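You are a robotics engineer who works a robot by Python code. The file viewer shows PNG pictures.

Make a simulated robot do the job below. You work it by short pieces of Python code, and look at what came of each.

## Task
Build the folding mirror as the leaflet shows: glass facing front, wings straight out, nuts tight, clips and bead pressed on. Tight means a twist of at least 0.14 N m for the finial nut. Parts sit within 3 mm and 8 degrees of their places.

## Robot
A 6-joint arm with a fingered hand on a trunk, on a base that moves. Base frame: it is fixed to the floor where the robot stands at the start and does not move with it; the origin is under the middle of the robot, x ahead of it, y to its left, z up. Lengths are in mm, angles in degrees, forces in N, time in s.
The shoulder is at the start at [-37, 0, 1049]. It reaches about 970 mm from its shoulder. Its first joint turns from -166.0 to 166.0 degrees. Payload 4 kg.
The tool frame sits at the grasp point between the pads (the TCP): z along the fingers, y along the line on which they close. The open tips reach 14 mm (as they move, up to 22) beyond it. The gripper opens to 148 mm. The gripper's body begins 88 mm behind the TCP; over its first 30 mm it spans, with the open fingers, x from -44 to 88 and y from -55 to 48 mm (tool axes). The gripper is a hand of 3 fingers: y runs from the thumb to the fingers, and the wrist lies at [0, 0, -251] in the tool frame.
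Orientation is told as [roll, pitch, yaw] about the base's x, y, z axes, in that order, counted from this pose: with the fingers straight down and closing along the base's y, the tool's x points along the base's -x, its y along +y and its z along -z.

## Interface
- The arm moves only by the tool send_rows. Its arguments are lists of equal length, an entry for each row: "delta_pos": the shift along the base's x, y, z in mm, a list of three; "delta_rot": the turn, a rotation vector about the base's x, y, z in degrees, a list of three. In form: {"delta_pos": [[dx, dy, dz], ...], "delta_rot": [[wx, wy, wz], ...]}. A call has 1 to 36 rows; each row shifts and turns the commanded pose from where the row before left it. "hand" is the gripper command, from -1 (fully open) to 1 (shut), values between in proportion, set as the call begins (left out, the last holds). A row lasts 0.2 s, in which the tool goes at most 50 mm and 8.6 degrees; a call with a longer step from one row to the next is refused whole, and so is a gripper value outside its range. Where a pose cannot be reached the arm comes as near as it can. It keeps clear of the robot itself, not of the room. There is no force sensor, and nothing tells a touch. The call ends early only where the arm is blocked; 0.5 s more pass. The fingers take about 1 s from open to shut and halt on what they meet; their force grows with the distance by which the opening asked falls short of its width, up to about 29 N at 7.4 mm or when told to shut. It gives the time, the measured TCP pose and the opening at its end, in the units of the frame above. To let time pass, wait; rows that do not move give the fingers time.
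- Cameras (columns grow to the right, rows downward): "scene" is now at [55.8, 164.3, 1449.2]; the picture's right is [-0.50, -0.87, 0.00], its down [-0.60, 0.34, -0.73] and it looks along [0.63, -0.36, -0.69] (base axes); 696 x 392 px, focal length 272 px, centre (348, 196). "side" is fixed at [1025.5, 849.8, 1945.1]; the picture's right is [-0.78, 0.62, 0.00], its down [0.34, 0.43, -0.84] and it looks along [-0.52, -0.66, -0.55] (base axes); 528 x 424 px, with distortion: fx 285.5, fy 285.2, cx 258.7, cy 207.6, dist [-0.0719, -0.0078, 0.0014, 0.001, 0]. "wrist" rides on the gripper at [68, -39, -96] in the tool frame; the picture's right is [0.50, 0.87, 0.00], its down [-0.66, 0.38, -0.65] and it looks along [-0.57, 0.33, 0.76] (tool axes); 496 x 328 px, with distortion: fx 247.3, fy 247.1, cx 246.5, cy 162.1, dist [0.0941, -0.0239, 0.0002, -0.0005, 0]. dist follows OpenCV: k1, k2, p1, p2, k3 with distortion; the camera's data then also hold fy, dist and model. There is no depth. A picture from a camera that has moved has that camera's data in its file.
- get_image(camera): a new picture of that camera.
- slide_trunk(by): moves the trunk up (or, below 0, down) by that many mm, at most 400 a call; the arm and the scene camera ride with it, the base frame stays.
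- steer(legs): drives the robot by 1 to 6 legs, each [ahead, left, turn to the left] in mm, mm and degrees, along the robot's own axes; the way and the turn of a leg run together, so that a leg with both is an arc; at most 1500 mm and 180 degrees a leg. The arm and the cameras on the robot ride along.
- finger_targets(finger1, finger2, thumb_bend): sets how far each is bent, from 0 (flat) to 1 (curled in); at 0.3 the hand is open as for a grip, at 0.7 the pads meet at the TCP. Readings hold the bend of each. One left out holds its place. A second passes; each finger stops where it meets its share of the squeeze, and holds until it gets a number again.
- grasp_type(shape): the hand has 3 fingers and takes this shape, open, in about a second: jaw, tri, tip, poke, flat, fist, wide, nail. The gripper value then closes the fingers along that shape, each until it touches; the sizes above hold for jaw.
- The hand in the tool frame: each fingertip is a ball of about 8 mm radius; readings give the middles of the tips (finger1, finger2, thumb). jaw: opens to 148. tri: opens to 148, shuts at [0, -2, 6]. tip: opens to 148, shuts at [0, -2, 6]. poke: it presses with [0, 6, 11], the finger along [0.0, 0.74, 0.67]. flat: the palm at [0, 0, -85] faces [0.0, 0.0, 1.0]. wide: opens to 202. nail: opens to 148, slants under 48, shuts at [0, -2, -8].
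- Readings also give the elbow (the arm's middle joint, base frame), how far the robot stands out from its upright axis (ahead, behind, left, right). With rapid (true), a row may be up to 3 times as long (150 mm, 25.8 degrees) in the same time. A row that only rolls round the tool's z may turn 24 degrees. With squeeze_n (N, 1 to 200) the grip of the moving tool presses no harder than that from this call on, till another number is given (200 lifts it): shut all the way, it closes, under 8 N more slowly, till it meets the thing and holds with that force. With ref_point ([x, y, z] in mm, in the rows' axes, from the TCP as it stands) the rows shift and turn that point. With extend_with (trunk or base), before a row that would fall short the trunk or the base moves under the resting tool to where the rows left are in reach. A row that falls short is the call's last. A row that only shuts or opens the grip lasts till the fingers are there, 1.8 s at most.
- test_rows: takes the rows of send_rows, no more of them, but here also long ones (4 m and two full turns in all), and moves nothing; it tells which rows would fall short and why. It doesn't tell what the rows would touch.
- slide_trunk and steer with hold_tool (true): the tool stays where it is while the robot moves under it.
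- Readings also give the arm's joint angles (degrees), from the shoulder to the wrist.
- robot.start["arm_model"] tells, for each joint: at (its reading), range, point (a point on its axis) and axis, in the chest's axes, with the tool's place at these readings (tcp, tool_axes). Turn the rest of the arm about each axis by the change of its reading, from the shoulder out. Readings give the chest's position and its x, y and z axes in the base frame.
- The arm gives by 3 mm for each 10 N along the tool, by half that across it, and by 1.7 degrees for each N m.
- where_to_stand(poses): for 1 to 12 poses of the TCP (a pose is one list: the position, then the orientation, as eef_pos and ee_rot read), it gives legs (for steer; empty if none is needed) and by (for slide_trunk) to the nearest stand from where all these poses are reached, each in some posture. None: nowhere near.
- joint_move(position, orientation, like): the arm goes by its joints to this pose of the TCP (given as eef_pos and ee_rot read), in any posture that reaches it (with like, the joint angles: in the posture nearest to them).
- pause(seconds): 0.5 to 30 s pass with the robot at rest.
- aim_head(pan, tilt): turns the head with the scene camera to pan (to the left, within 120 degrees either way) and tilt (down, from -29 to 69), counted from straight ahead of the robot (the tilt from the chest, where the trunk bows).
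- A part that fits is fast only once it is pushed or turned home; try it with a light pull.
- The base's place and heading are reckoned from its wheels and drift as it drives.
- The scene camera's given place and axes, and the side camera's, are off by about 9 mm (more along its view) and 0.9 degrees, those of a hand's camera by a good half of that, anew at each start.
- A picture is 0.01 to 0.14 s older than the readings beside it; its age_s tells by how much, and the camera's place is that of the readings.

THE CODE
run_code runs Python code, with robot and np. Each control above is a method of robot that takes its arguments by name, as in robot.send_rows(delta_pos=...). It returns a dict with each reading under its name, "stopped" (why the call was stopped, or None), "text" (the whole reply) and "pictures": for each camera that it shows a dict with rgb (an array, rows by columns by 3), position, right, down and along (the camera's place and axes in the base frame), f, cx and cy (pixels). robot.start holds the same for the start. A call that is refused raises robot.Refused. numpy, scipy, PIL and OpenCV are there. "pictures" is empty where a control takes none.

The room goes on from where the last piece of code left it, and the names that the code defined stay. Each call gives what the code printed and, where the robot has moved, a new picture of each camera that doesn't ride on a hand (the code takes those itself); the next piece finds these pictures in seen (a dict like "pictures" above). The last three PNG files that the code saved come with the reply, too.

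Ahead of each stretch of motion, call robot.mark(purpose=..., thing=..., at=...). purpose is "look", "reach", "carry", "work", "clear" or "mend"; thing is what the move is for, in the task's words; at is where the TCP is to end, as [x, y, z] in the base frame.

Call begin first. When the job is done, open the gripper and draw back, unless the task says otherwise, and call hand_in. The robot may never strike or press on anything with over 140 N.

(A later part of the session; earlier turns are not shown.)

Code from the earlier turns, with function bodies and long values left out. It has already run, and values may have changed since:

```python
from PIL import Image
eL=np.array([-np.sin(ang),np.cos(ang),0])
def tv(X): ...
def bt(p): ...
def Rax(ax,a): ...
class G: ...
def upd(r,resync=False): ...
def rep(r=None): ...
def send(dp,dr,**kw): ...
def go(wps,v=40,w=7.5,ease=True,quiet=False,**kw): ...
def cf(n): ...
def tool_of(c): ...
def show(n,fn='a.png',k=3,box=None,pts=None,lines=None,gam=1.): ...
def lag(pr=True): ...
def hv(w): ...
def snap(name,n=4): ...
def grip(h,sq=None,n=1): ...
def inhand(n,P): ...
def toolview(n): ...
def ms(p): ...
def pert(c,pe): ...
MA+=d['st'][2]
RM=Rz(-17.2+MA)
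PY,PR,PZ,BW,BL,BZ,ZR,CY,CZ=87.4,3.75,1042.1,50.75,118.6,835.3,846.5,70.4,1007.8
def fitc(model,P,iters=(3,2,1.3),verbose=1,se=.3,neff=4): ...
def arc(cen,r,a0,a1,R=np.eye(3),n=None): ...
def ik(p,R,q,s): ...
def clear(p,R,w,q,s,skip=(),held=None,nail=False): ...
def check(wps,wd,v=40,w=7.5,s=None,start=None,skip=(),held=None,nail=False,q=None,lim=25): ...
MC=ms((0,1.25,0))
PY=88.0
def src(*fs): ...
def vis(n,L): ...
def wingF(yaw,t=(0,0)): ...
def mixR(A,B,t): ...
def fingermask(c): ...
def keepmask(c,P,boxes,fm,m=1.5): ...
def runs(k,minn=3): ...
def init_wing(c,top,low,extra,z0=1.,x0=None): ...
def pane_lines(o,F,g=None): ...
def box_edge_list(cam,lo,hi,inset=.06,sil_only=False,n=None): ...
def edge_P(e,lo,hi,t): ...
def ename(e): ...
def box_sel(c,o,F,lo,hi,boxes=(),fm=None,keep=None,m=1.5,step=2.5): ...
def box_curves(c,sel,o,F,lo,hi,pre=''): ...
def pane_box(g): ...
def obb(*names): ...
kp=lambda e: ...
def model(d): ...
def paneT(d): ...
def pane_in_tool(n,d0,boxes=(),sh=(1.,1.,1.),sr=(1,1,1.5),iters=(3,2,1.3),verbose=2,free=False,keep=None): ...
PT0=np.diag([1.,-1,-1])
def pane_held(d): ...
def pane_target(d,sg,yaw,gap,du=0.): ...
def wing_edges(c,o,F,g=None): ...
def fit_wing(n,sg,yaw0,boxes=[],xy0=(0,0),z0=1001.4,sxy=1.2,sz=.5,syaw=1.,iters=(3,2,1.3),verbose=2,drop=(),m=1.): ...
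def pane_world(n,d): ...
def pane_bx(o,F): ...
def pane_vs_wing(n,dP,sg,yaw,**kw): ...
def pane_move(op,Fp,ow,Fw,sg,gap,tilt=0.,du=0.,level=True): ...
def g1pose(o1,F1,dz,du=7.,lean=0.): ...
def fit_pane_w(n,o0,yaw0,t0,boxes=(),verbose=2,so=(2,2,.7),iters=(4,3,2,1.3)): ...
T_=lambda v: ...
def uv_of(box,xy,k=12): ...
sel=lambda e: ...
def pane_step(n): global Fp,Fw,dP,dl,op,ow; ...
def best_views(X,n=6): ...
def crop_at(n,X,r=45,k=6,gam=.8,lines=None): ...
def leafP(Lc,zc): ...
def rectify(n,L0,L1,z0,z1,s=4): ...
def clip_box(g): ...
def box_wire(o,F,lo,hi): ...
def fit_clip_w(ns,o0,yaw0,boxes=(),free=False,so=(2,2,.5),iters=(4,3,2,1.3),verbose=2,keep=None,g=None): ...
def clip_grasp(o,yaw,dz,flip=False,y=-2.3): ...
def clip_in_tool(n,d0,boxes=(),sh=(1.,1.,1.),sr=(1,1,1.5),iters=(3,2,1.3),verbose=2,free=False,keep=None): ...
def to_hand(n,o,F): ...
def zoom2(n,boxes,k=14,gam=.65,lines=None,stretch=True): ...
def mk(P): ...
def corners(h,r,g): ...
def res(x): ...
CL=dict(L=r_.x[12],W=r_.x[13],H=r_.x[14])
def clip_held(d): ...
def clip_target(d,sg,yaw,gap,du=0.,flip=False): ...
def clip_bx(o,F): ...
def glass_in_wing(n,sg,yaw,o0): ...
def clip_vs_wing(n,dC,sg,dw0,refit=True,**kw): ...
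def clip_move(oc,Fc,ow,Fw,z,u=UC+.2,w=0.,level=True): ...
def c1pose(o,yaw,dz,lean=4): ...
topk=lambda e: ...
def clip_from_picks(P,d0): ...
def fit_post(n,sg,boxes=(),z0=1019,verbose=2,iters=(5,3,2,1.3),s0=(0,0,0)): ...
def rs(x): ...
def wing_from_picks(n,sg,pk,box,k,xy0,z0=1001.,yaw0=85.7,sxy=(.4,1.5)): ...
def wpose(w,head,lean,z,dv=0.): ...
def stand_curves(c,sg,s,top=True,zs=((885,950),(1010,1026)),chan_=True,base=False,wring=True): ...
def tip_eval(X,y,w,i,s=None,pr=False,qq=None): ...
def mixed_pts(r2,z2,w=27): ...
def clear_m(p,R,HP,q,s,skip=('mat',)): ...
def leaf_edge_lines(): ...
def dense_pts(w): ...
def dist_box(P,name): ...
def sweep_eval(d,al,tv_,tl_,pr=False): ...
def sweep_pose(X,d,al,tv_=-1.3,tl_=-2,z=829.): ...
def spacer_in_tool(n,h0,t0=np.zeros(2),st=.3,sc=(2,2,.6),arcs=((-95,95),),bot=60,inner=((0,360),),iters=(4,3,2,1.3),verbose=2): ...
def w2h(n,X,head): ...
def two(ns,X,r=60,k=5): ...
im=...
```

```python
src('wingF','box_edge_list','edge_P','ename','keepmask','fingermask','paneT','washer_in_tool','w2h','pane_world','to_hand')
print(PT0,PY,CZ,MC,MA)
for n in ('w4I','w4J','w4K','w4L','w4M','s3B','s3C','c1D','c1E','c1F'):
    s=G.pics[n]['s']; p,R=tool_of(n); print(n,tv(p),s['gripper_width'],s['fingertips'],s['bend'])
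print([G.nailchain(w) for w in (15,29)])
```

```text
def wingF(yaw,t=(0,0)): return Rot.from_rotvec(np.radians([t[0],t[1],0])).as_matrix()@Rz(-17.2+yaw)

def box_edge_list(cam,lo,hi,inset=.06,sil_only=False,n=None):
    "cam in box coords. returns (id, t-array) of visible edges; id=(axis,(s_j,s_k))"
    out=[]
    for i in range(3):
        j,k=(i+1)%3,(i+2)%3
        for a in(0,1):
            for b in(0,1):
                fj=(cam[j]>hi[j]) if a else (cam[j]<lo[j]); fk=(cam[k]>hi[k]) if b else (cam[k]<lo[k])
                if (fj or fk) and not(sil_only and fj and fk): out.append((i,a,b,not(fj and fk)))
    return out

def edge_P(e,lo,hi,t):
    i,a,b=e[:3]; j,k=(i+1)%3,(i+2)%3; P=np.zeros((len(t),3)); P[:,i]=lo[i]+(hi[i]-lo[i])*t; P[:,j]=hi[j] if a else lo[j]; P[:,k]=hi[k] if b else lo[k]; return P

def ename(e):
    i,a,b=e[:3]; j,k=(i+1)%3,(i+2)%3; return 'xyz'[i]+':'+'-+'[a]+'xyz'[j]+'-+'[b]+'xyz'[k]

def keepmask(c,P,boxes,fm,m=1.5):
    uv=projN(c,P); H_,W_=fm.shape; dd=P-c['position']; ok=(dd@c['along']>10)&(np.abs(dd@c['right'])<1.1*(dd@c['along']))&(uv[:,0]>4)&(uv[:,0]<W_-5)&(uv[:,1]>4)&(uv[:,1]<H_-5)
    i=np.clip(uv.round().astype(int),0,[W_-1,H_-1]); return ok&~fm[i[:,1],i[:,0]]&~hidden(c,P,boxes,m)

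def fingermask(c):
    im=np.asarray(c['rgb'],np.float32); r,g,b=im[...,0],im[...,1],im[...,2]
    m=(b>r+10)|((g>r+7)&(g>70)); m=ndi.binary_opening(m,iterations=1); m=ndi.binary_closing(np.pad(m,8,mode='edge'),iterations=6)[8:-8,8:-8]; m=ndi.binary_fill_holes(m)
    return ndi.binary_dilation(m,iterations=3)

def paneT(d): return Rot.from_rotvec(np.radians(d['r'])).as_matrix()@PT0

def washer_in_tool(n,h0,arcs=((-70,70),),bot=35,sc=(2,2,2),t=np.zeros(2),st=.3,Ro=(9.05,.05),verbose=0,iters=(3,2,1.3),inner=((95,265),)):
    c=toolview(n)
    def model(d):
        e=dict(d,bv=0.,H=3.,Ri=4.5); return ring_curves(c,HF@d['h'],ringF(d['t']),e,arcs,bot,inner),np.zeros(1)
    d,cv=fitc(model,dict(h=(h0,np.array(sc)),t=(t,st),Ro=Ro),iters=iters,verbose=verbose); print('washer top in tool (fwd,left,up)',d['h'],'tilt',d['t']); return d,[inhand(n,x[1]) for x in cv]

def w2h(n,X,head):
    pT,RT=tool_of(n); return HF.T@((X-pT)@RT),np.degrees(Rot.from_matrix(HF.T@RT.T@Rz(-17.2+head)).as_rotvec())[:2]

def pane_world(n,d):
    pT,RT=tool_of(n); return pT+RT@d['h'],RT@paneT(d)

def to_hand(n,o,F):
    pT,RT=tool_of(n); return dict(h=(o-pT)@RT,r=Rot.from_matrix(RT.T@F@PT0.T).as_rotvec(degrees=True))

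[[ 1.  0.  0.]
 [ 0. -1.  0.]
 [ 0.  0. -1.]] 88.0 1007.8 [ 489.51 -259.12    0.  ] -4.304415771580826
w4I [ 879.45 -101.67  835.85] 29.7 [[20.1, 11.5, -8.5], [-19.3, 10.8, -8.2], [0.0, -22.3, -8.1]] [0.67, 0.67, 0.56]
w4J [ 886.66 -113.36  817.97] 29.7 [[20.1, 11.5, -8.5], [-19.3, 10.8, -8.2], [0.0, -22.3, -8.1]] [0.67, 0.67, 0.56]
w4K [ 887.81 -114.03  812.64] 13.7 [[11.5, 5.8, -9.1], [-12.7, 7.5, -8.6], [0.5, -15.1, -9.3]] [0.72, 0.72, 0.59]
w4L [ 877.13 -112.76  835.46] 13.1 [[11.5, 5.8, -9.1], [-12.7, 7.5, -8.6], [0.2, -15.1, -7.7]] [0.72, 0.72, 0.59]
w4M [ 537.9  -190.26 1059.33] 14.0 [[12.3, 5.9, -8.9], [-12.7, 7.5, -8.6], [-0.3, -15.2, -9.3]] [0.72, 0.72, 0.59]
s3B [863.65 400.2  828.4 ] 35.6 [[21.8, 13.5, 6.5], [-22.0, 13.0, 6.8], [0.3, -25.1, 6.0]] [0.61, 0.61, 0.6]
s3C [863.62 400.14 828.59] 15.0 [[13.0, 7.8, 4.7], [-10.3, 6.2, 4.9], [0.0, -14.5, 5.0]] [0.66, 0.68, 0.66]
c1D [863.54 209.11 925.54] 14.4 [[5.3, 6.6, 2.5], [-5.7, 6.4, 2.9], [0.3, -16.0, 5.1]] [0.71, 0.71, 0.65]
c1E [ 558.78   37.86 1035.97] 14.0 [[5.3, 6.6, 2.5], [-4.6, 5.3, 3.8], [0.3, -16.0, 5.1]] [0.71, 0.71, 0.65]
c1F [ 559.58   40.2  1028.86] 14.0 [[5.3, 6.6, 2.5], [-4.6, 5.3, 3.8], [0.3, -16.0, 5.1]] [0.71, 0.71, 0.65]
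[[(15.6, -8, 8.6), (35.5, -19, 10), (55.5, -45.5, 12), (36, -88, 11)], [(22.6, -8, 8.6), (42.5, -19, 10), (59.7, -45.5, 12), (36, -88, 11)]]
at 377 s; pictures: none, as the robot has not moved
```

```python
BR=dict(L=198.,W=18.5,H=9.,Rh=4.8,Y=88.)
def bar_box(g): return np.array([-g['L']/2,-g['W']/2,-g['H']]),np.array([g['L']/2,g['W']/2,0.])
def bar_holes(c,o,F,g,fm,which=(-1,1),pre=''):
    out=[]
    for e in which:
        P=arc(o+F[:,0]*e*g['Y'],g['Rh'],0,360,F,n=25); out.append((e,P))
    return out
def fit_bar_w(ns,o0,yaw0,free=False,so=(2,2,1),iters=(4,3,2,1.3),verbose=2,g=None,sp=(.25,.6),zc=812.3,boxes=()):
    g=g or BR; S=[]
    for n in ns:
        c=cf(n); fm=fingermask(c); F=wingF(yaw0); sel=box_sel(c,o0,F,*bar_box(g),list(boxes),fm=fm)
        hs=[(e,r) for e,P in bar_holes(c,o0,F,g,fm) for r in runs(keepmask(c,P,list(boxes),fm))]
        S.append((n,c,sel,hs))
    def model(d):
        gg=dict(g); gg.update({k:d[k] for k in g if k in d}); F=wingF(d['yaw']); cv=[]
        for n,c,sel,hs in S:
            if len(ns)>1: c=pert(c,np.r_[0,0,0,d[n]])
            cv+=box_curves(c,sel,d['o'],F,*bar_box(gg),pre=n+':'); HH=dict(bar_holes(c,d['o'],F,gg,None))
            cv+=[(c,HH[e][r],n+':hole%d'%e) for e,r in hs]
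        return cv,np.array([(d['o'][2]-gg['H']-zc)/.7])
    P=dict(o=(o0,np.array(so,float)),yaw=(yaw0,2.))
    if free: P.update(L=(g['L'],3),W=(g['W'],1),H=(g['H'],2),Rh=(g['Rh'],.6))
    if len(ns)>1: P.update({n:(np.zeros(3),sp[1]) for n in ns})
    d,cv=fitc(model,P,iters=iters,verbose=verbose); print(tv(d['o'])); return d,cv
ns=['w4A','w4I','w4J','w4K','w4L','s3A','s3B']
db,cv=fit_bar_w(ns,bt((890,24,821)),90.3,free=True,iters=(5,4,3,2,1.3),verbose=1)
def lines_of(cv,n): return [x[1] for x in cv if x[2].startswith(n+':')]
ims=[]
for n in ('w4J','w4K','w4A'): ims.append(crop_at(n,bt((890,-58,821)),55,5,.7,lines=lines_of(cv,n)))
Image.fromarray(np.hstack(ims)).save('a.png')
Image.fromarray(np.hstack([crop_at(n,bt((890,90,821)),30,10,.7,lines=lines_of(cv,n)) for n in ('s3A','s3B')])).save('b.png')
```

```text
cost 135.2 o [ 858.06 -240.1   822.41]+-[0.24 0.3  0.34] | yaw 89.97+-0.09 | L 197.83+-0.13 | W 19.85+-0.09 | H 9.48+-0.13 | Rh 4.72+-0.03 | w4A [-0.09 -0.5  -0.17]+-[0.27 0.29 0.47] | w4I [-0.22 -0.25  0.73]+-[0.26 0.29 0.39] | w4J [ 0.29 -0.24  0.04]+-[0.25 0.28 0.34] | w4K [-0.04  0.07 -0.13]+-[0.25 0.28 0.32] | w4L [ 0.4   0.43 -0.45]+-[0.26 0.28 0.38] | s3A [-0.93  0.49 -0.88]+-[0.32 0.56 0.35] | s3B [ 0.52 -0.02 -0.09]+-[0.34 0.57 0.34]
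[890.69  24.38 822.41]
at 377 s; pictures: a.png, b.png
```

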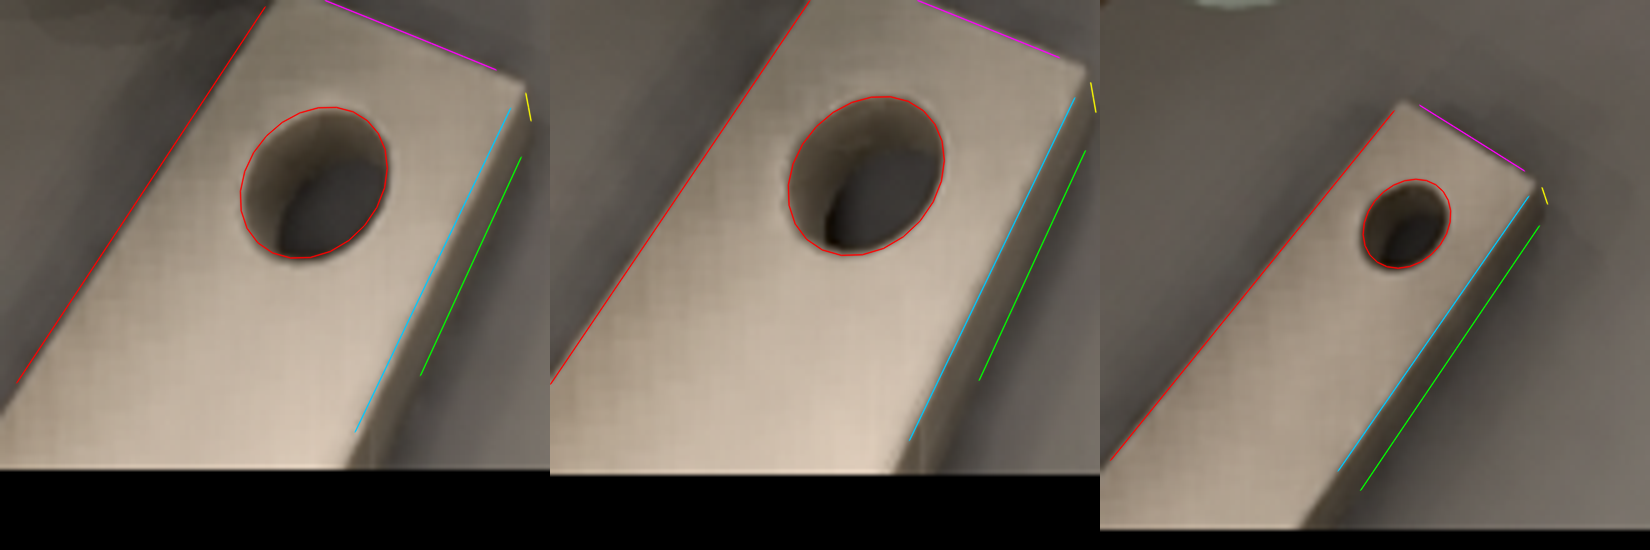

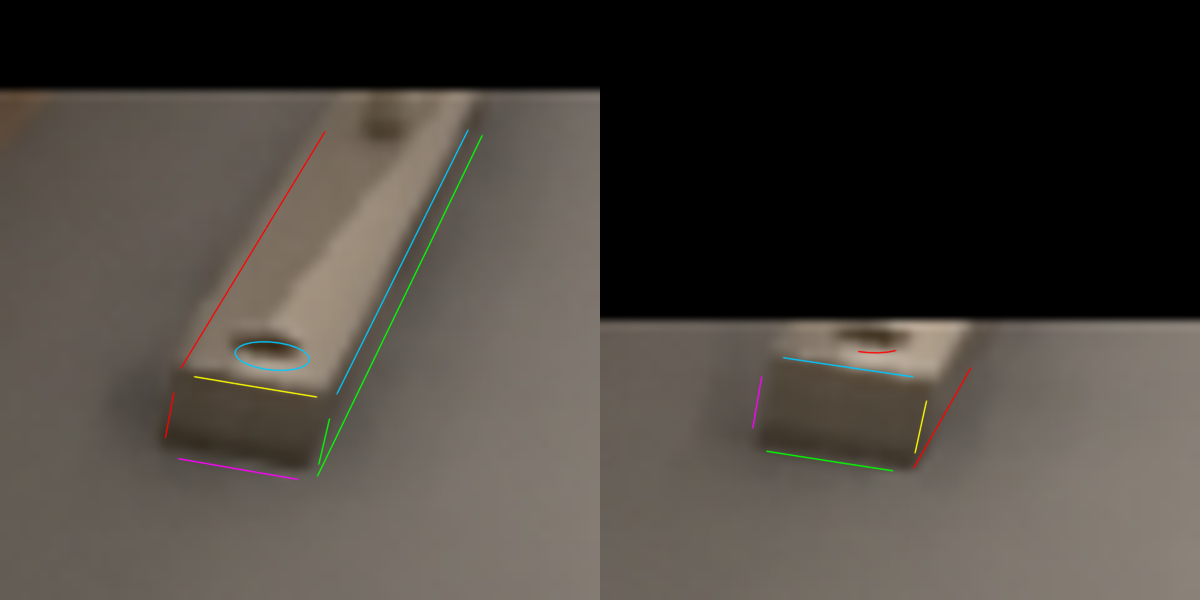

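```python
print(CL)
for n in ('w4I','w4K','w4L'):
    p,R=tool_of(n); print(n,tv(p),np.degrees(tv(R[:,2]))[:2], G.pics[n]['s']['joint angles'])
for n in G.pics:
    s=G.pics[n].get('s')
    if s and 'fingertips' in s and np.array(s['fingertips'])[:,2].max()<0 : print(n,s['gripper_width'],s['fingertips'],tv(tool_of(n)[0]).round(1))
BR.update(W=20.,H=10.,Rh=4.72)
ob=bt((890.7,24.4,822.3))
for lean in (0,1,2,3):
    R=Rax(eL,-lean)@clip_grasp(ob,90,0)[1]; p=ob-[0,0,10]-R@np.array([0,-6,.3])
    q,e=ik(p,R,[10,50,0,80,0,50,-10],G.s); print(lean,tv(p),tv(R[:,1]),q.round(0),clear(p,R,46,q,G.s,skip=('mat','bar'),nail=True)[:4])
```

```text
{'L': np.float64(88.22761870823027), 'W': np.float64(11.734530761114257), 'H': np.float64(16.09576304823033)}
w4I [ 879.45 -101.67  835.85] [-0.08  0.04] [21.8, 61.2, 0.0, 65.1, 2.2, 49.5, -17.8]
w4K [ 887.81 -114.03  812.64] [-0.19  0.09] [22.5, 66.2, 0.0, 58.8, 2.3, 50.9, -16.4]
w4L [ 877.13 -112.76  835.46] [-0.05  0.05] [22.7, 61.9, 0.0, 64.0, 2.3, 49.9, -16.8]
w1A 30.7 [[19.9, 12.1, -8.2], [-20.8, 12.3, -8.0], [-0.5, -22.7, -7.6]] [591.6 404.6 863.8]
w1B 30.5 [[19.9, 12.1, -8.2], [-20.8, 12.3, -8.0], [-0.5, -22.7, -7.6]] [592.4 406.4 818.3]
w1C 30.5 [[19.9, 12.1, -8.2], [-20.8, 12.3, -8.0], [-0.5, -22.7, -7.6]] [593.5 406.1 812.8]
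w1D 30.5 [[19.2, 10.7, -7.8], [-20.8, 12.3, -8.0], [-0.5, -22.7, -7.6]] [593.  407.2 811.8]
w1E 31.2 [[20.6, 10.5, -9.6], [-20.2, 12.0, -9.4], [0.4, -23.2, -8.9]] [593.1 407.3 811.3]
w1F 18.6 [[14.1, 7.9, -8.8], [-14.1, 7.7, -9.0], [0.0, -16.1, -8.5]] [593.  407.1 811.3]
w1G 0.0 [[7.0, 3.7, -6.6], [-7.3, 4.7, -6.8], [-0.1, -8.6, -7.8]] [593.7 407.5 833.4]
w1H 26.9 [[19.2, 11.2, -8.5], [-18.4, 11.2, -8.4], [-0.7, -22.5, -8.6]] [591.9 407.9 817.9]
w1I 28.6 [[19.2, 11.2, -8.5], [-18.4, 11.2, -8.4], [-0.7, -22.5, -8.6]] [593.7 407.  812.3]
w1J 13.2 [[11.7, 7.3, -8.8], [-12.5, 7.2, -8.0], [-0.2, -13.9, -8.0]] [593.9 407.1 812.5]
w1K 11.9 [[12.6, 6.3, -8.3], [-12.5, 7.2, -8.0], [-0.2, -13.9, -8.0]] [594.  406.7 814.6]
w1L 11.9 [[12.6, 6.3, -8.3], [-12.5, 7.2, -8.0], [-0.2, -13.9, -8.0]] [594.1 406.4 824.1]
w1M 12.2 [[12.6, 6.3, -8.3], [-12.5, 7.2, -8.0], [-0.2, -13.9, -8.0]] [ 549.3  -15.  1063.7]
w1N 12.2 [[12.6, 6.3, -8.3], [-12.5, 7.2, -8.0], [-0.2, -13.9, -8.0]] [ 550.6  -16.  1043.9]
w1O 12.2 [[12.6, 6.3, -8.3], [-12.5, 7.2, -8.0], [-0.2, -13.9, -8.0]] [ 549.3  -17.1 1035.3]
w1P 27.1 [[19.6, 11.4, -8.2], [-18.4, 11.3, -7.7], [0.3, -21.7, -7.7]] [ 549.5  -17.4 1027.4]
w3A 28.3 [[19.6, 11.4, -8.2], [-18.4, 11.3, -7.7], [0.3, -21.7, -7.7]] [ 863.5  335.7 1138.8]
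w3B 28.3 [[19.6, 11.4, -8.2], [-18.4, 11.3, -7.7], [0.3, -21.7, -7.7]] [871.2 286.7 847.6]
w3C 28.3 [[19.6, 11.4, -8.2], [-18.4, 11.3, -7.7], [0.3, -21.7, -7.7]] [872.5 285.5 818. ]
w3D 28.4 [[19.6, 11.4, -8.2], [-18.4, 11.3, -7.7], [0.3, -21.7, -7.7]] [872.5 286.3 811.6]
w3E 14.2 [[11.9, 7.6, -8.8], [-11.7, 6.7, -9.4], [-0.9, -14.8, -8.8]] [872.4 286.4 811.7]
w3F 14.2 [[11.9, 7.6, -8.8], [-11.7, 6.7, -9.4], [-0.9, -14.8, -8.8]] [871.8 286.2 827.8]
w3G 12.9 [[11.7, 6.2, -9.2], [-11.3, 5.6, -8.6], [-0.5, -14.9, -8.0]] [ 536.4 -190.2 1060.4]
w3H 13.0 [[11.7, 6.2, -9.2], [-12.6, 6.6, -8.9], [-0.5, -14.9, -8.0]] [ 537.8 -190.4 1043.3]
w3I 12.9 [[11.7, 6.2, -9.2], [-14.1, 5.9, -8.6], [-0.5, -14.9, -8.0]] [ 537.4 -190.  1036.4]
w3J 26.6 [[18.9, 11.3, -8.4], [-19.4, 10.8, -7.7], [0.2, -21.4, -8.1]] [ 537.2 -189.1 1027.4]
w2A 29.0 [[19.8, 10.9, -8.4], [-18.9, 11.6, -8.2], [-0.3, -22.8, -8.1]] [887.8 341.6 837. ]
w2B 29.0 [[19.8, 10.9, -8.4], [-18.9, 11.6, -8.2], [-0.3, -22.8, -8.1]] [908.8 343.4 817.8]
w2C 12.8 [[11.8, 6.0, -8.2], [-12.0, 7.4, -7.9], [-0.2, -14.6, -8.5]] [908.3 344.1 813. ]
w2D 12.8 [[11.8, 6.0, -8.2], [-12.0, 7.4, -7.9], [-0.2, -14.6, -8.5]] [883.9 343.3 836.6]
w2E 12.4 [[12.0, 7.3, -8.2], [-12.0, 7.4, -7.9], [-0.2, -14.6, -8.5]] [ 549.5  -15.7 1060.3]
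w2F 12.5 [[12.0, 7.3, -8.2], [-12.0, 7.4, -7.9], [-0.2, -14.6, -8.5]] [ 549.6  -14.2 1043.3]
w2G 12.5 [[12.0, 7.3, -8.2], [-12.0, 7.4, -7.9], [-0.2, -14.6, -8.5]] [ 551.2  -15.  1036.6]
w2H 26.4 [[19.6, 10.9, -7.5], [-18.0, 10.9, -7.7], [0.4, -22.5, -7.7]] [ 550.   -15.1 1024.7]
stD 26.4 [[19.6, 10.9, -7.5], [-18.0, 10.9, -7.7], [0.4, -22.5, -7.7]] [ 561.   -92.4 1077.5]
w4A 26.4 [[19.6, 10.9, -7.5], [-18.0, 10.9, -7.7], [0.4, -22.5, -7.7]] [ 869.  -103.9  875.4]
w4I 29.7 [[20.1, 11.5, -8.5], [-19.3, 10.8, -8.2], [0.0, -22.3, -8.1]] [ 879.5 -101.7  835.9]
w4J 29.7 [[20.1, 11.5, -8.5], [-19.3, 10.8, -8.2], [0.0, -22.3, -8.1]] [ 886.7 -113.4  818. ]
w4K 13.7 [[11.5, 5.8, -9.1], [-12.7, 7.5, -8.6], [0.5, -15.1, -9.3]] [ 887.8 -114.   812.6]
w4L 13.1 [[11.5, 5.8, -9.1], [-12.7, 7.5, -8.6], [0.2, -15.1, -7.7]] [ 877.1 -112.8  835.5]
w4M 14.0 [[12.3, 5.9, -8.9], [-12.7, 7.5, -8.6], [-0.3, -15.2, -9.3]] [ 537.9 -190.3 1059.3]
w4N 14.0 [[12.3, 5.9, -8.9], [-13.2, 6.0, -8.7], [-0.3, -15.2, -9.3]] [ 537.  -189.9 1044.6]
w4O 13.7 [[11.2, 6.2, -9.0], [-12.9, 5.6, -9.3], [-0.5, -15.1, -8.3]] [ 537.2 -189.  1035.5]
w4P 26.2 [[17.9, 10.5, -9.0], [-19.4, 9.5, -8.0], [-0.5, -21.0, -9.1]] [ 536.1 -190.5 1024.3]
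0 [896.7  24.4 812.6] [ 1. -0.  0.] [ 10.  61.   0.  70.   1.  44. -11.] [(5.6, 'sill', 'body-136'), (17.4, 'leaffoot', 'finger'), (17.7, 'wall', 'body-100'), (23.2, 'gus2', 'finger')]
1 [896.69  24.4  812.7 ] [1.   0.   0.02] [ 11.  60.   0.  72.   2.  43. -12.] [(7.5, 'sill', 'body-136'), (16.7, 'leaffoot', 'finger'), (19.4, 'wall', 'body-100'), (22.2, 'gus2', 'finger')]
2 [896.69  24.4  812.81] [1.   0.   0.03] [ 11.  60.   0.  73.   2.  41. -12.] [(9.5, 'sill', 'body-136'), (16.0, 'leaffoot', 'finger'), (21.2, 'gus2', 'finger'), (21.2, 'wall', 'body-100')]
3 [896.68  24.4  812.91] [ 1.   -0.    0.05] [ 11.  59.   0.  74.   2.  39. -13.] [(11.8, 'sill', 'body-136'), (15.3, 'leaffoot', 'finger'), (20.3, 'gus2', 'finger'), (20.7, 'leaf', 'forearm')]
at 377 s; pictures: none, as the robot has not moved
```

```python
Rb=Rax(eL,-.8)@clip_grasp(ob,90,0)[1]; pb=ob-[0,0,10]-Rb@np.array([0,-6.3,.3]); print(tv(pb))
P1=bt((575,-172,1092)); R1=mixR(G.R,Rb,.15)
W1=[(G.p+[0,0,30],None,20),(P1,R1)]
q1=check(W1,34,lim=30)
print(clear(P1,R1,148,q1,G.s)[:3])
for Wm in ([(bt((765,-40,1128)),mixR(R1,Rb,.8)),(bt((858,10,1105)),Rb),(bt((874,22,1030)),Rb),(bt((874,24,905)),Rb,32),(bt((877,24,862)),Rb,22)],
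           [(bt((765,-140,1075)),mixR(R1,Rb,.8)),(bt((862,-90,1030)),Rb),(bt((872,0,960)),Rb),(bt((874,24,905)),Rb,32),(bt((877,24,862)),Rb,22)]):
    q2=check(Wm,46,start=(P1,R1),q=q1,nail=True,lim=35)
check([(bt((879,24.4,836)),Rb),(bt((893,24.4,826)),Rb),(bt((896.7,24.4,824)),Rb),(pb,Rb)],46,start=(bt((877,24,862)),Rb),q=q2,nail=True,lim=35,v=6)
```

```text
[897.    24.4  812.69]
   mirror:3.0 finger@[538.0, -191.0, 1036.0]; wR:5.3 finger@[538.0, -191.0, 1036.0]; post-1:9.1 finger@[538.0, -191.0, 1036.0]
   q end [ 48.  10.   0. 114.   3.  51. -97.]
[(52.2, 'post-1', 'finger'), (55.2, 'mirror', 'finger'), (61.9, 'wR', 'finger')]
   leaf:11.5 finger@[874.0, 22.0, 1032.0]; sill:11.5 body-100@[877.0, 24.0, 862.0]; gus2:18.1 finger@[877.0, 24.0, 862.0]
   q end [ 11.  53.   0.  79.   2.  43. -12.]
   sill:11.5 body-100@[877.0, 24.0, 862.0]; gus2:18.1 finger@[877.0, 24.0, 862.0]; leaf:18.7 finger@[865.0, -63.0, 1009.0]
   q end [ 11.  53.   0.  79.   2.  43. -12.]
   mat:-0.6 finger@[897.0, 24.0, 813.0]; sill:1.9 body-124@[896.0, 24.0, 824.0]; bar:3.4 finger@[897.0, 24.0, 813.0]; gus2:13.1 finger@[879.0, 24.0, 836.0]; leaffoot:17.1 finger@[897.0, 24.0, 813.0]; wall:18.8 body-100@[897.0, 24.0, 813.0]; leaf:25.8 forearm@[897.0, 24.0, 813.0]
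   q end [ 11.  60.   0.  71.   1.  43. -12.]
at 377 s; pictures: none, as the robot has not moved
```

```python
Rb0=clip_grasp(ob,90,0)[1]; RL=lambda a: Rax(eL,-a)@Rb0
Wm=[(bt((765,-40,1130)),mixR(R1,Rb0,.8)),(bt((864,10,1110)),Rb0),(bt((888,22,1050)),Rb0),(bt((887,24,985)),RL(1)),(bt((880,24,920)),RL(3.5),32),(bt((881,24,868)),RL(5),24),(bt((886,24.4,840)),RL(5),14)]
q2=check(Wm,46,start=(P1,R1),q=q1,nail=True,lim=35)
check([(bt((893,24.4,828)),RL(5)),(bt((896.7,24.4,823.5)),RL(5)),(bt((897,24.4,818)),RL(3)),(pb,Rb)],46,start=(Wm[-1][0],RL(5)),q=q2,nail=True,lim=35,v=3,w=1)
```

```text
sill:12.4 body-100@[884.0, 24.0, 853.0]; gus2:16.1 finger@[886.0, 24.0, 840.0]; bar:19.7 finger@[886.0, 24.0, 840.0]; mat:24.4 finger@[886.0, 24.0, 840.0]; leaf:25.8 finger@[888.0, 22.0, 1035.0]; leaffoot:30.4 finger@[886.0, 24.0, 840.0]
   q end [ 11.  54.   0.  81.   3.  36. -14.]
   mat:-0.6 finger@[897.0, 24.0, 813.0]; bar:3.4 finger@[897.0, 24.0, 814.0]; sill:6.8 body-136@[897.0, 24.0, 813.0]; gus2:16.1 finger@[886.0, 24.0, 840.0]; leaffoot:17.1 finger@[897.0, 24.0, 813.0]; wall:18.8 body-100@[897.0, 24.0, 813.0]; leaf:22.4 forearm@[896.0, 24.0, 824.0]
   q end [ 11.  60.   0.  71.   1.  43. -12.]
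at 377 s; pictures: none, as the robot has not moved
```

```python
robot.mark(purpose='reach',thing='top bar',at=pb.tolist())
go(W1,v=40)
r=upd(robot.grasp_type(shape='nail')); rep()
go(Wm,v=45,hand=hv(45),squeeze_n=20)
print(G.s['fingertips'],G.s['bend'])
snap('bA'); lag()
show('bA','a.png',k=2,gam=.8,lines=vis('bA',box_wire(ob,wingF(90),*bar_box(BR))))
```

```text
t 378.8 stop None | tcp [ 575.91 -171.99 1092.  ] cmd [ 575. -172. 1092.] rot [-1.4, -2.1, -60.0] w 35.8 q [47.6, 9.7, 0.0, 114.2, 2.9, 50.8, -96.6]
t 379.7 stop None | tcp [ 576.08 -171.83 1092.2 ] cmd [ 575. -172. 1092.] rot [-1.3, -2.2, -59.8] w 139.2 q [47.5, 9.6, 0.0, 114.2, 2.8, 50.8, -96.6]
t 384.1 stop None | tcp [886.77  22.95 839.4 ] cmd [886.   24.4 840. ] rot [4.8, -0.2, -107.1] w 46.7 q [11.2, 54.0, 0.0, 80.7, 2.8, 36.1, -13.6]
[[25.7, 15.0, -8.3], [-27.3, 14.5, -9.0], [-0.4, -30.6, -7.5]] [0.62, 0.62, 0.51]
true [886.1   22.75 839.58] lag [ 0.1  -1.65 -0.42] rot lag [-0.15  0.25  0.08]
at 384 s; pictures: scene, side, a.png
```

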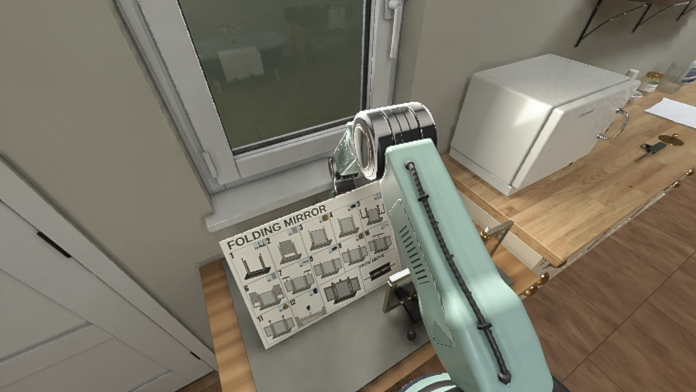

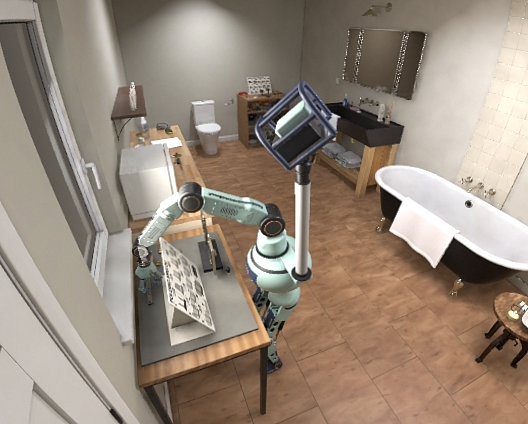

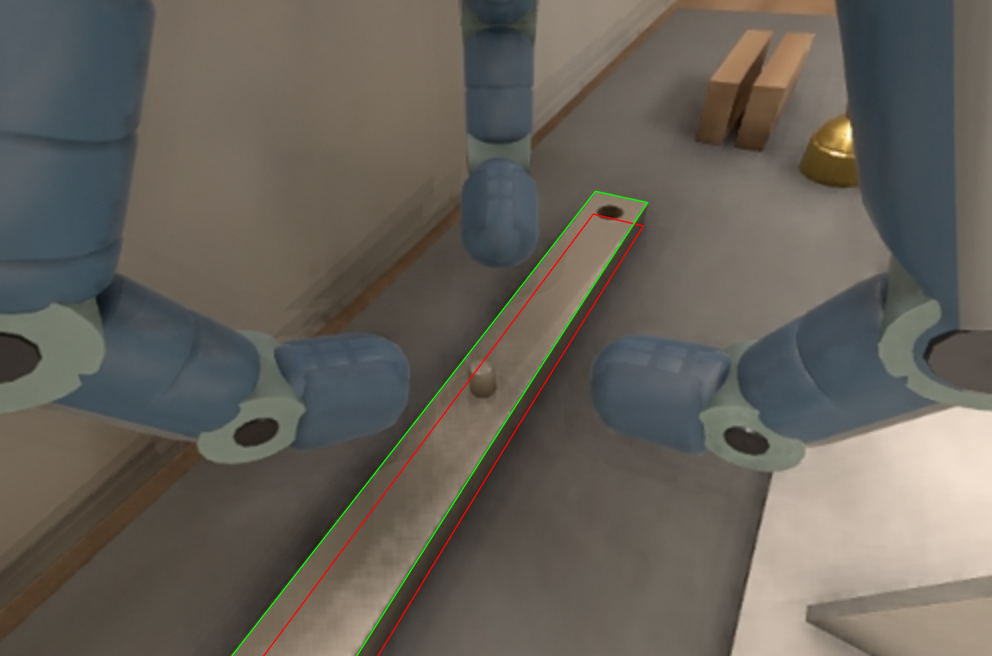

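```python
db,cv=fit_bar_w(['bA'],ob,90,so=(2,2,.5),verbose=2)
Image.fromarray(np.hstack([crop_at('bA',ob+[0,0,4],22,16,.8,lines=[arc(db['o'],3.5,0,360),arc(db['o']+[0,0,9],3.5,0,360)]),crop_at('bA',bt((890,-62,822)),22,16,.8,lines=[x[1] for x in cv])])).save('a.png')
```

```text
cost 18.8 o [ 858.15 -240.7   821.99]+-[0.07 0.53 0.33] | yaw 89.92+-0.06
  bA:x:-y+z:0.11/0.11(n34,S49); bA:x:+y-z:-0.64/0.71(n18,S6); bA:x:+y+z:0.08/0.10(n32,S79); bA:y:+z-x:0.00/0.07(n8,S44); bA:z:-x+y:0.54/0.54(n2,S42); bA:hole-1:0.28/0.28(n25,S87)
[890.95  23.82 821.99]
at 384 s; pictures: a.png
```

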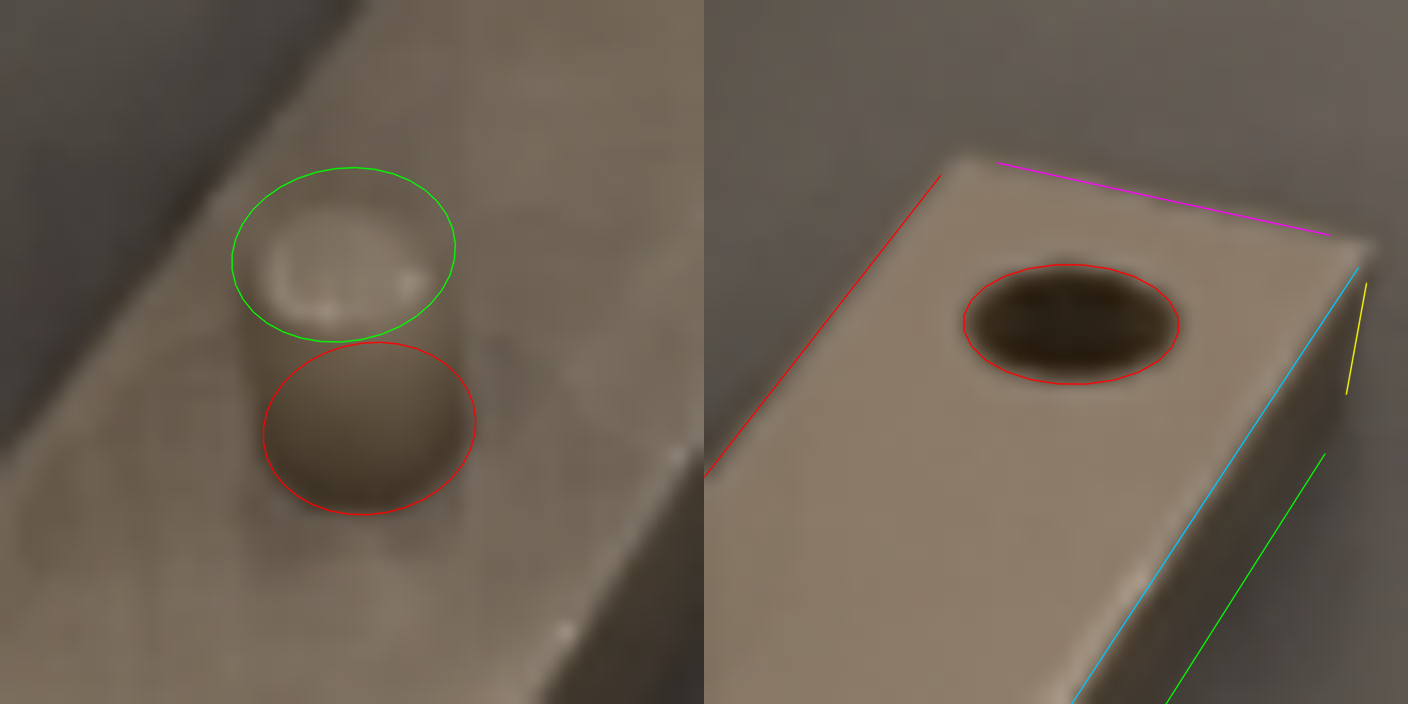

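```python
go([(bt((893,25,828.5)),RL(5)),(bt((896.9,25,824.3)),RL(5)),(bt((897.2,25,819)),RL(3.2)),(bt((897.2,25,815.5)),RL(1.6))],v=5,w=1.5)
snap('bB'); lag()
db,cv=fit_bar_w(['bB'],db['o'],90,so=(2,2,.5),verbose=2)
print(to_hand('bB',db['o'],wingF(db['yaw'])),G.s['fingertips'])
show('bB','a.png',k=3,gam=.8,box=(80,40,420,328),lines=[x[1] for x in cv])
```

```text
t 386.1 stop None | tcp [898.51  23.24 816.5 ] cmd [897.2  25.  815.5] rot [1.6, -0.1, -107.1] w 46.7 q [10.5, 59.7, 0.0, 72.4, 1.6, 41.7, -12.0]
true [898.58  23.29 815.67] lag [ 1.38 -1.71  0.17] rot lag [-0.07 -0.03  0.1 ]
cost 19.1 o [ 858.03 -242.44  821.79]+-[0.09 0.54 0.27] | yaw 89.95+-0.05
  bB:x:-y+z:0.12/0.12(n34,S66); bB:x:+y-z:-0.21/0.22(n28,S10); bB:x:+y+z:0.08/0.09(n32,S89); bB:y:+z-x:0.05/0.13(n8,S45); bB:z:-x+y:1.20/1.20(n2,S65); bB:hole-1:0.14/0.14(n25,S87)
[891.35  22.13 821.79]
{'h': array([-1.15, -7.06, -6.32]), 'r': array([1.63, 0.07, 0.15])} [[25.7, 15.0, -8.3], [-27.3, 14.5, -9.0], [-0.4, -30.6, -7.5]]
at 386 s; pictures: scene, side, a.png
```

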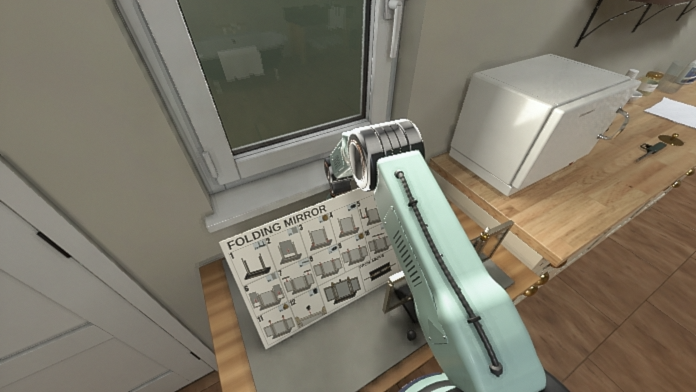

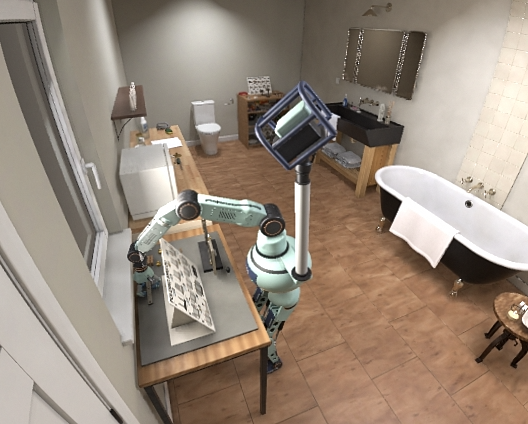

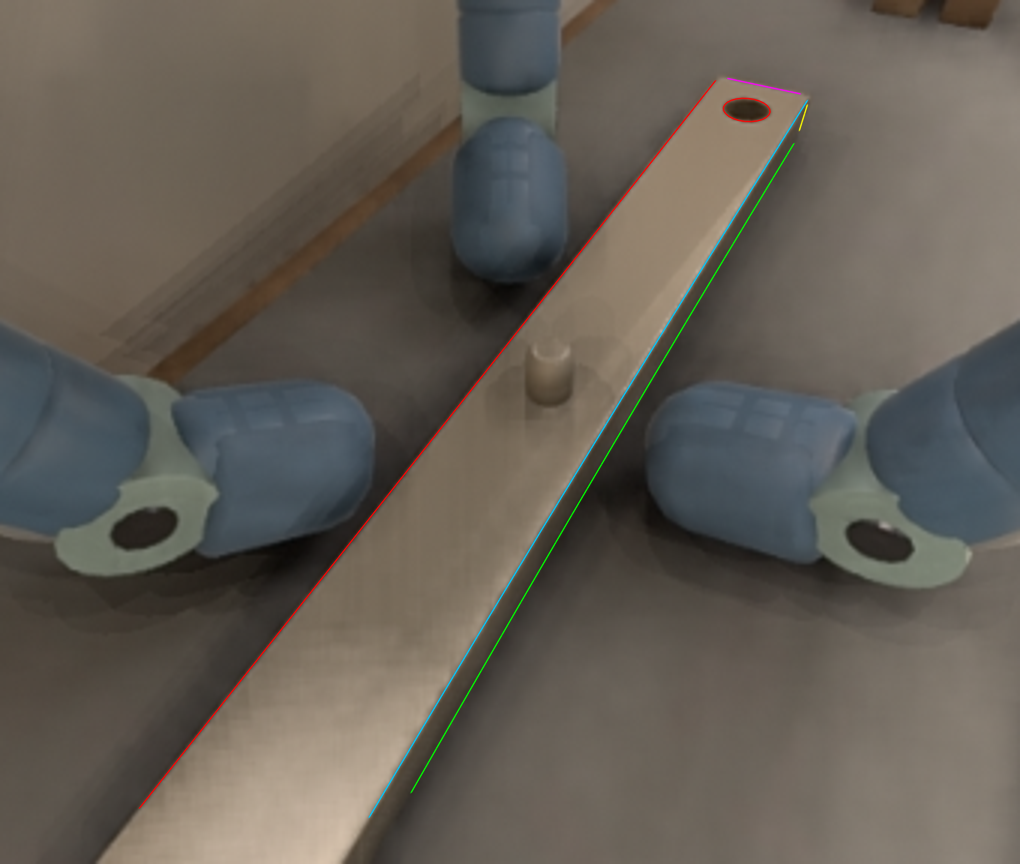

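```python
go([(G.p+T_((-.8,-.6,-3.5)),RL(.5))],v=2)
lag(); print(G.s['fingertips'])
grip(hv(19),14)
snap('bC'); lag()
db2,cv=fit_bar_w(['bC'],db['o'],90,so=(2,2,1),verbose=2)
print(to_hand('bC',db2['o'],wingF(db2['yaw'])))
show('bC','a.png',k=3,gam=.8,box=(80,40,420,328),lines=[x[1] for x in cv])
```

```text
t 386.7 stop None | tcp [897.41  23.42 813.1 ] cmd [896.4  24.4 812. ] rot [0.4, 0.0, -107.1] w 46.7 q [10.6, 60.6, 0.0, 71.0, 1.3, 43.4, -11.8]
true [897.    23.16 812.12] lag [ 0.6  -1.24  0.12] rot lag [-0.    0.02  0.12]
[[25.7, 15.0, -8.3], [-27.3, 14.5, -9.0], [-0.4, -30.6, -7.5]]
t 387.4 stop None | tcp [897.12  23.33 812.8 ] cmd [896.4  24.4 812. ] rot [0.4, -0.1, -107.1] w 28.6 q [10.6, 60.6, 0.0, 71.0, 1.3, 43.3, -11.8]
[[16.0, 11.3, -8.3], [-17.0, 10.6, -10.3], [-0.4, -21.8, -8.3]] [0.7, 0.7, 0.56]
true [896.68  23.07 811.84] lag [ 0.28 -1.33 -0.16] rot lag [-0.05  0.03  0.11]
cost 41.5 o [ 858.18 -241.47  821.69]+-[0.07 0.47 0.22] | yaw 90.15+-0.04
  bC:x:-y+z:0.07/0.07(n14,S67); bC:x:-y+z:-0.12/0.12(n4,S76); bC:x:-y+z:0.01/0.04(n8,S66); bC:x:+y-z:-0.55/0.55(n16,S6); bC:x:+y-z:-0.76/0.76(n10,S12); bC:x:+y+z:0.31/0.31(n19,S100); bC:x:+y+z:0.23/0.23(n11,S77); bC:y:+z-x:0.03/0.18(n8,S40); bC:z:-x+y:1.06/1.06(n2,S64); bC:hole-1:0.24/0.24(n25,S91)
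[891.21  23.1  821.69]
{'h': array([ 0.03, -5.4 , -9.89]), 'r': array([ 0.47,  0.05, -0.04])}
at 387 s; pictures: scene, side, a.png
```

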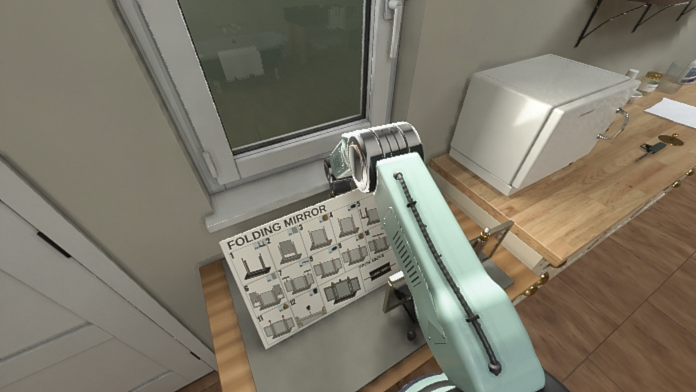

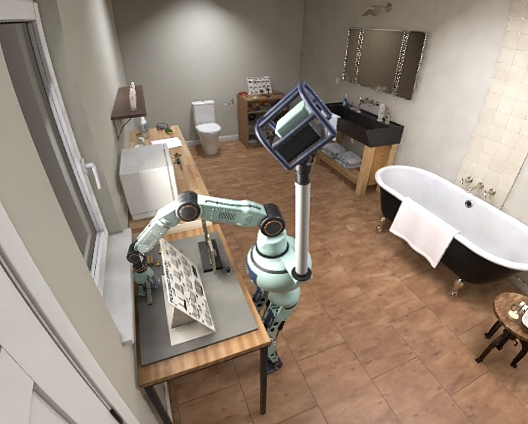

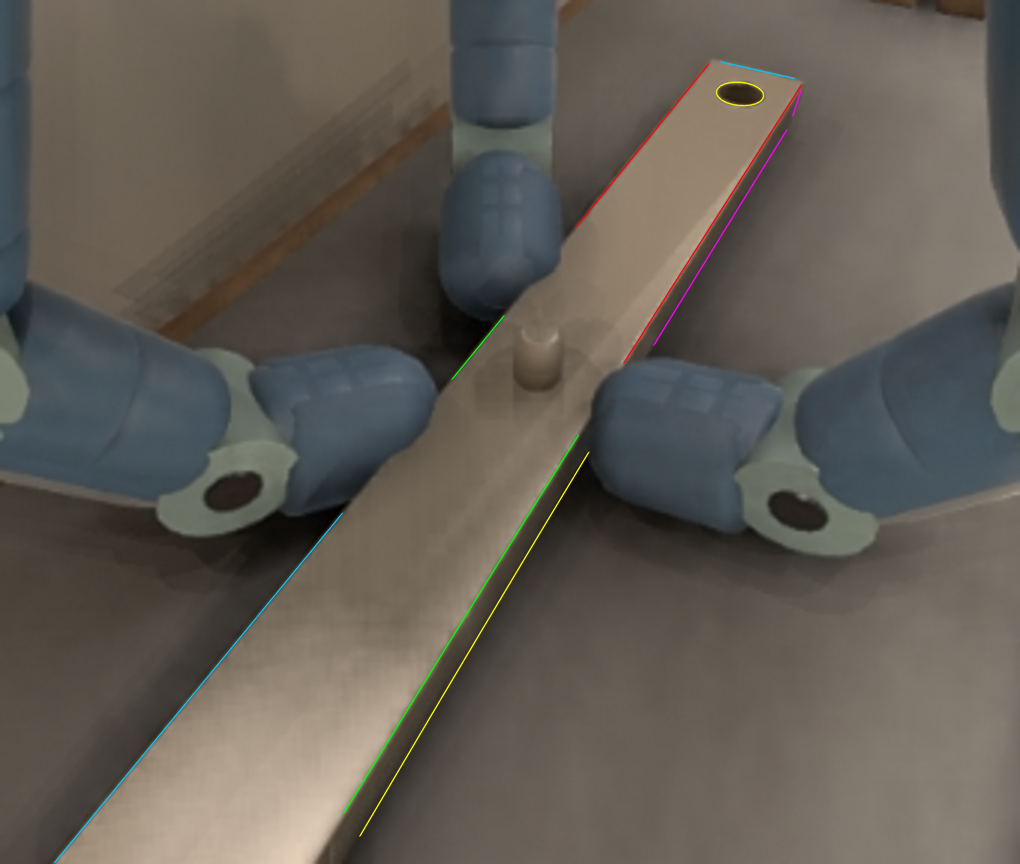

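```python
def bar_curves_T(c,S,d,g=None):
    g=g or BR; F=paneT(d); sel,hs=S
    cv=box_curves(c,sel,d['h'],F,*bar_box(g)); HH=dict(bar_holes(c,d['h'],F,g,None))
    cv+=[(c,HH[e][r],'hole%d'%e) for e,r in hs]
    Hf=np.stack([[-.87,.5,0],[.5,.87,0],[0,0,-1]],1)
    return cv
def bar_sel(c,h,F,keep=None):
    fm=fingermask(c); sel=box_sel(c,h,F,*bar_box(BR),[],fm=fm,keep=keep)
    return sel,[(e,r) for e,P in bar_holes(c,h,F,BR,fm) for r in runs(keepmask(c,P,[],fm))]
def bar_in_tool(n,d0,sh=(1,1,1),sr=(1.5,1,1),iters=(4,3,2,1.3),verbose=2,keep=None):
    c=toolview(n); S=bar_sel(c,d0['h'],paneT(d0),keep)
    d,cv=fitc(lambda d:(bar_curves_T(c,S,d),np.zeros(1)),dict(h=(d0['h'],np.array(sh,float)),r=(d0['r'],np.array(sr,float))),iters=iters,verbose=verbose)
    return d,[inhand(n,x[1]) for x in cv]
dbar0=to_hand('bC',db2['o'],wingF(db2['yaw']))
robot.mark(purpose='carry',thing='top bar',at=ms((0,0,1018)).tolist())
go([(G.p+T_((-.5,0,3)),None),(G.p+T_((-6,0,9)),None)],v=4)
snap('bD'); lag(); print(G.s['fingertips'])
dbar,cv=bar_in_tool('bD',dbar0)
show('bD','a.png',k=3,gam=.8,box=(80,40,420,328),lines=cv)
```

```text
t 388.9 stop None | tcp [890.86  23.27 821.  ] cmd [890.4  24.4 821. ] rot [0.5, -0.1, -107.1] w 22.0 q [10.7, 58.8, 0.0, 73.3, 1.3, 42.8, -11.9]
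true [891.12  23.19 821.14] lag [ 0.72 -1.21  0.14] rot lag [-0.04  0.02  0.13]
[[9.7, 11.2, -10.5], [-11.3, 10.0, -11.4], [-0.4, -21.8, -8.3]]
cost 14.2 h [-0.42 -5.75 -8.81]+-[0.67 0.07 0.21] | r [ 2.64 -0.45 -0.1 ]+-[0.33 0.18 0.07]
  x:-y+z:0.02/0.03(n15,S48); x:-y+z:0.04/0.05(n10,S65); x:+y-z:-0.06/0.10(n15,S21); x:+y-z:0.04/0.06(n12,S33); x:+y+z:0.08/0.08(n18,S83); x:+y+z:-0.06/0.09(n11,S75); y:+z-x:0.00/0.12(n8,S29); z:-x+y:0.53/0.62(n2,S30); hole-1:0.12/0.12(n25,S77)
at 389 s; pictures: scene, side, a.png
```

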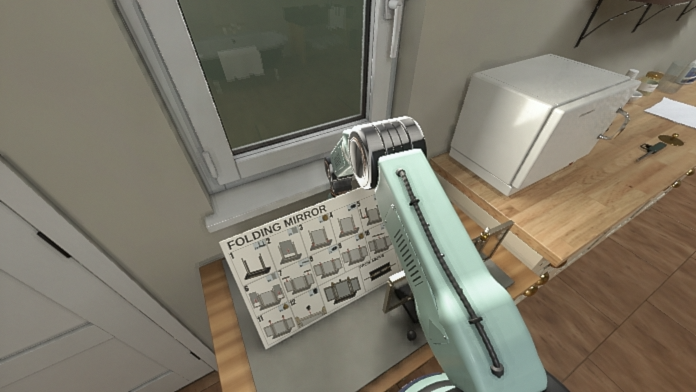

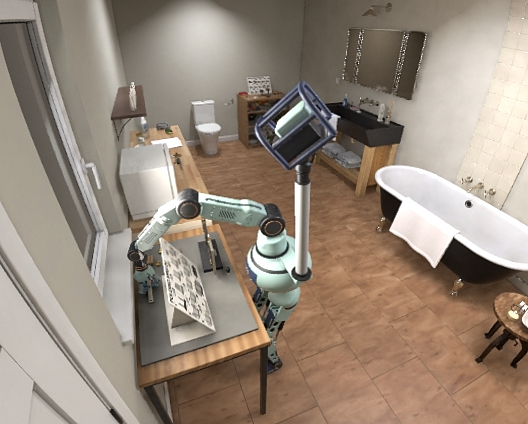

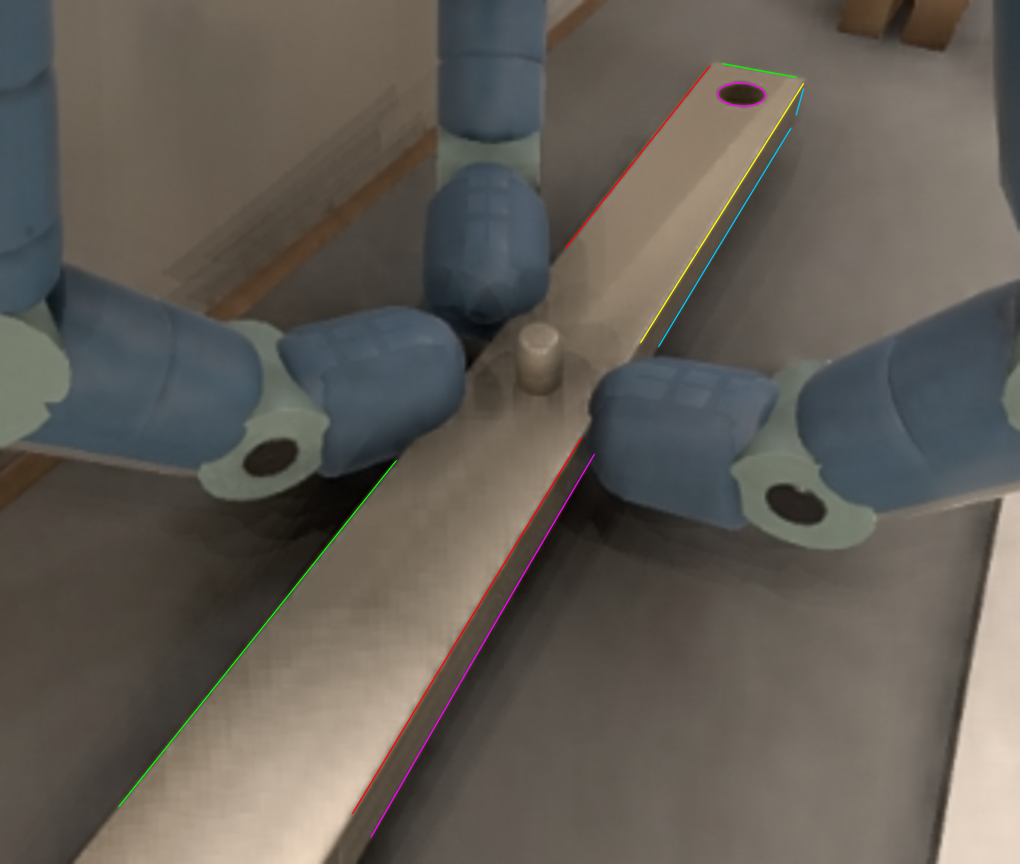

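```python
send([[0,0,0]]*3,[[0,0,0]]*3); rep(); print(G.s['fingertips'],G.s['bend'])
snap('bE')
dbar,cv=bar_in_tool('bE',dbar)
Image.fromarray(np.hstack([crop_at(n,tool_of(n)[0]+[0,0,8],60,6,.7) for n in ('bD','bE')])).save('a.png')
```

```text
t 389.6 stop None | tcp [890.73  23.34 820.9 ] cmd [890.4  24.4 821. ] rot [0.4, -0.1, -107.1] w 21.9 q [10.7, 58.8, 0.0, 73.2, 1.3, 42.9, -11.9]
[[9.7, 11.2, -10.5], [-11.3, 10.0, -11.4], [-0.4, -21.8, -8.3]] [0.73, 0.73, 0.56]
cost 11.3 h [-0.73 -5.63 -8.79]+-[0.66 0.07 0.2 ] | r [ 2.65 -0.71  0.16]+-[0.33 0.18 0.07]
  x:-y+z:-0.00/0.03(n15,S52); x:-y+z:-0.10/0.15(n3,S32); x:-y+z:0.04/0.07(n10,S68); x:+y-z:-0.05/0.05(n16,S21); x:+y-z:0.07/0.07(n11,S38); x:+y+z:0.11/0.11(n18,S82); x:+y+z:-0.05/0.05(n11,S76); y:+z-x:0.02/0.11(n8,S34); z:-x+y:0.53/0.53(n2,S37); hole-1:0.15/0.15(n25,S85)
at 390 s; pictures: scene, side, a.png
```

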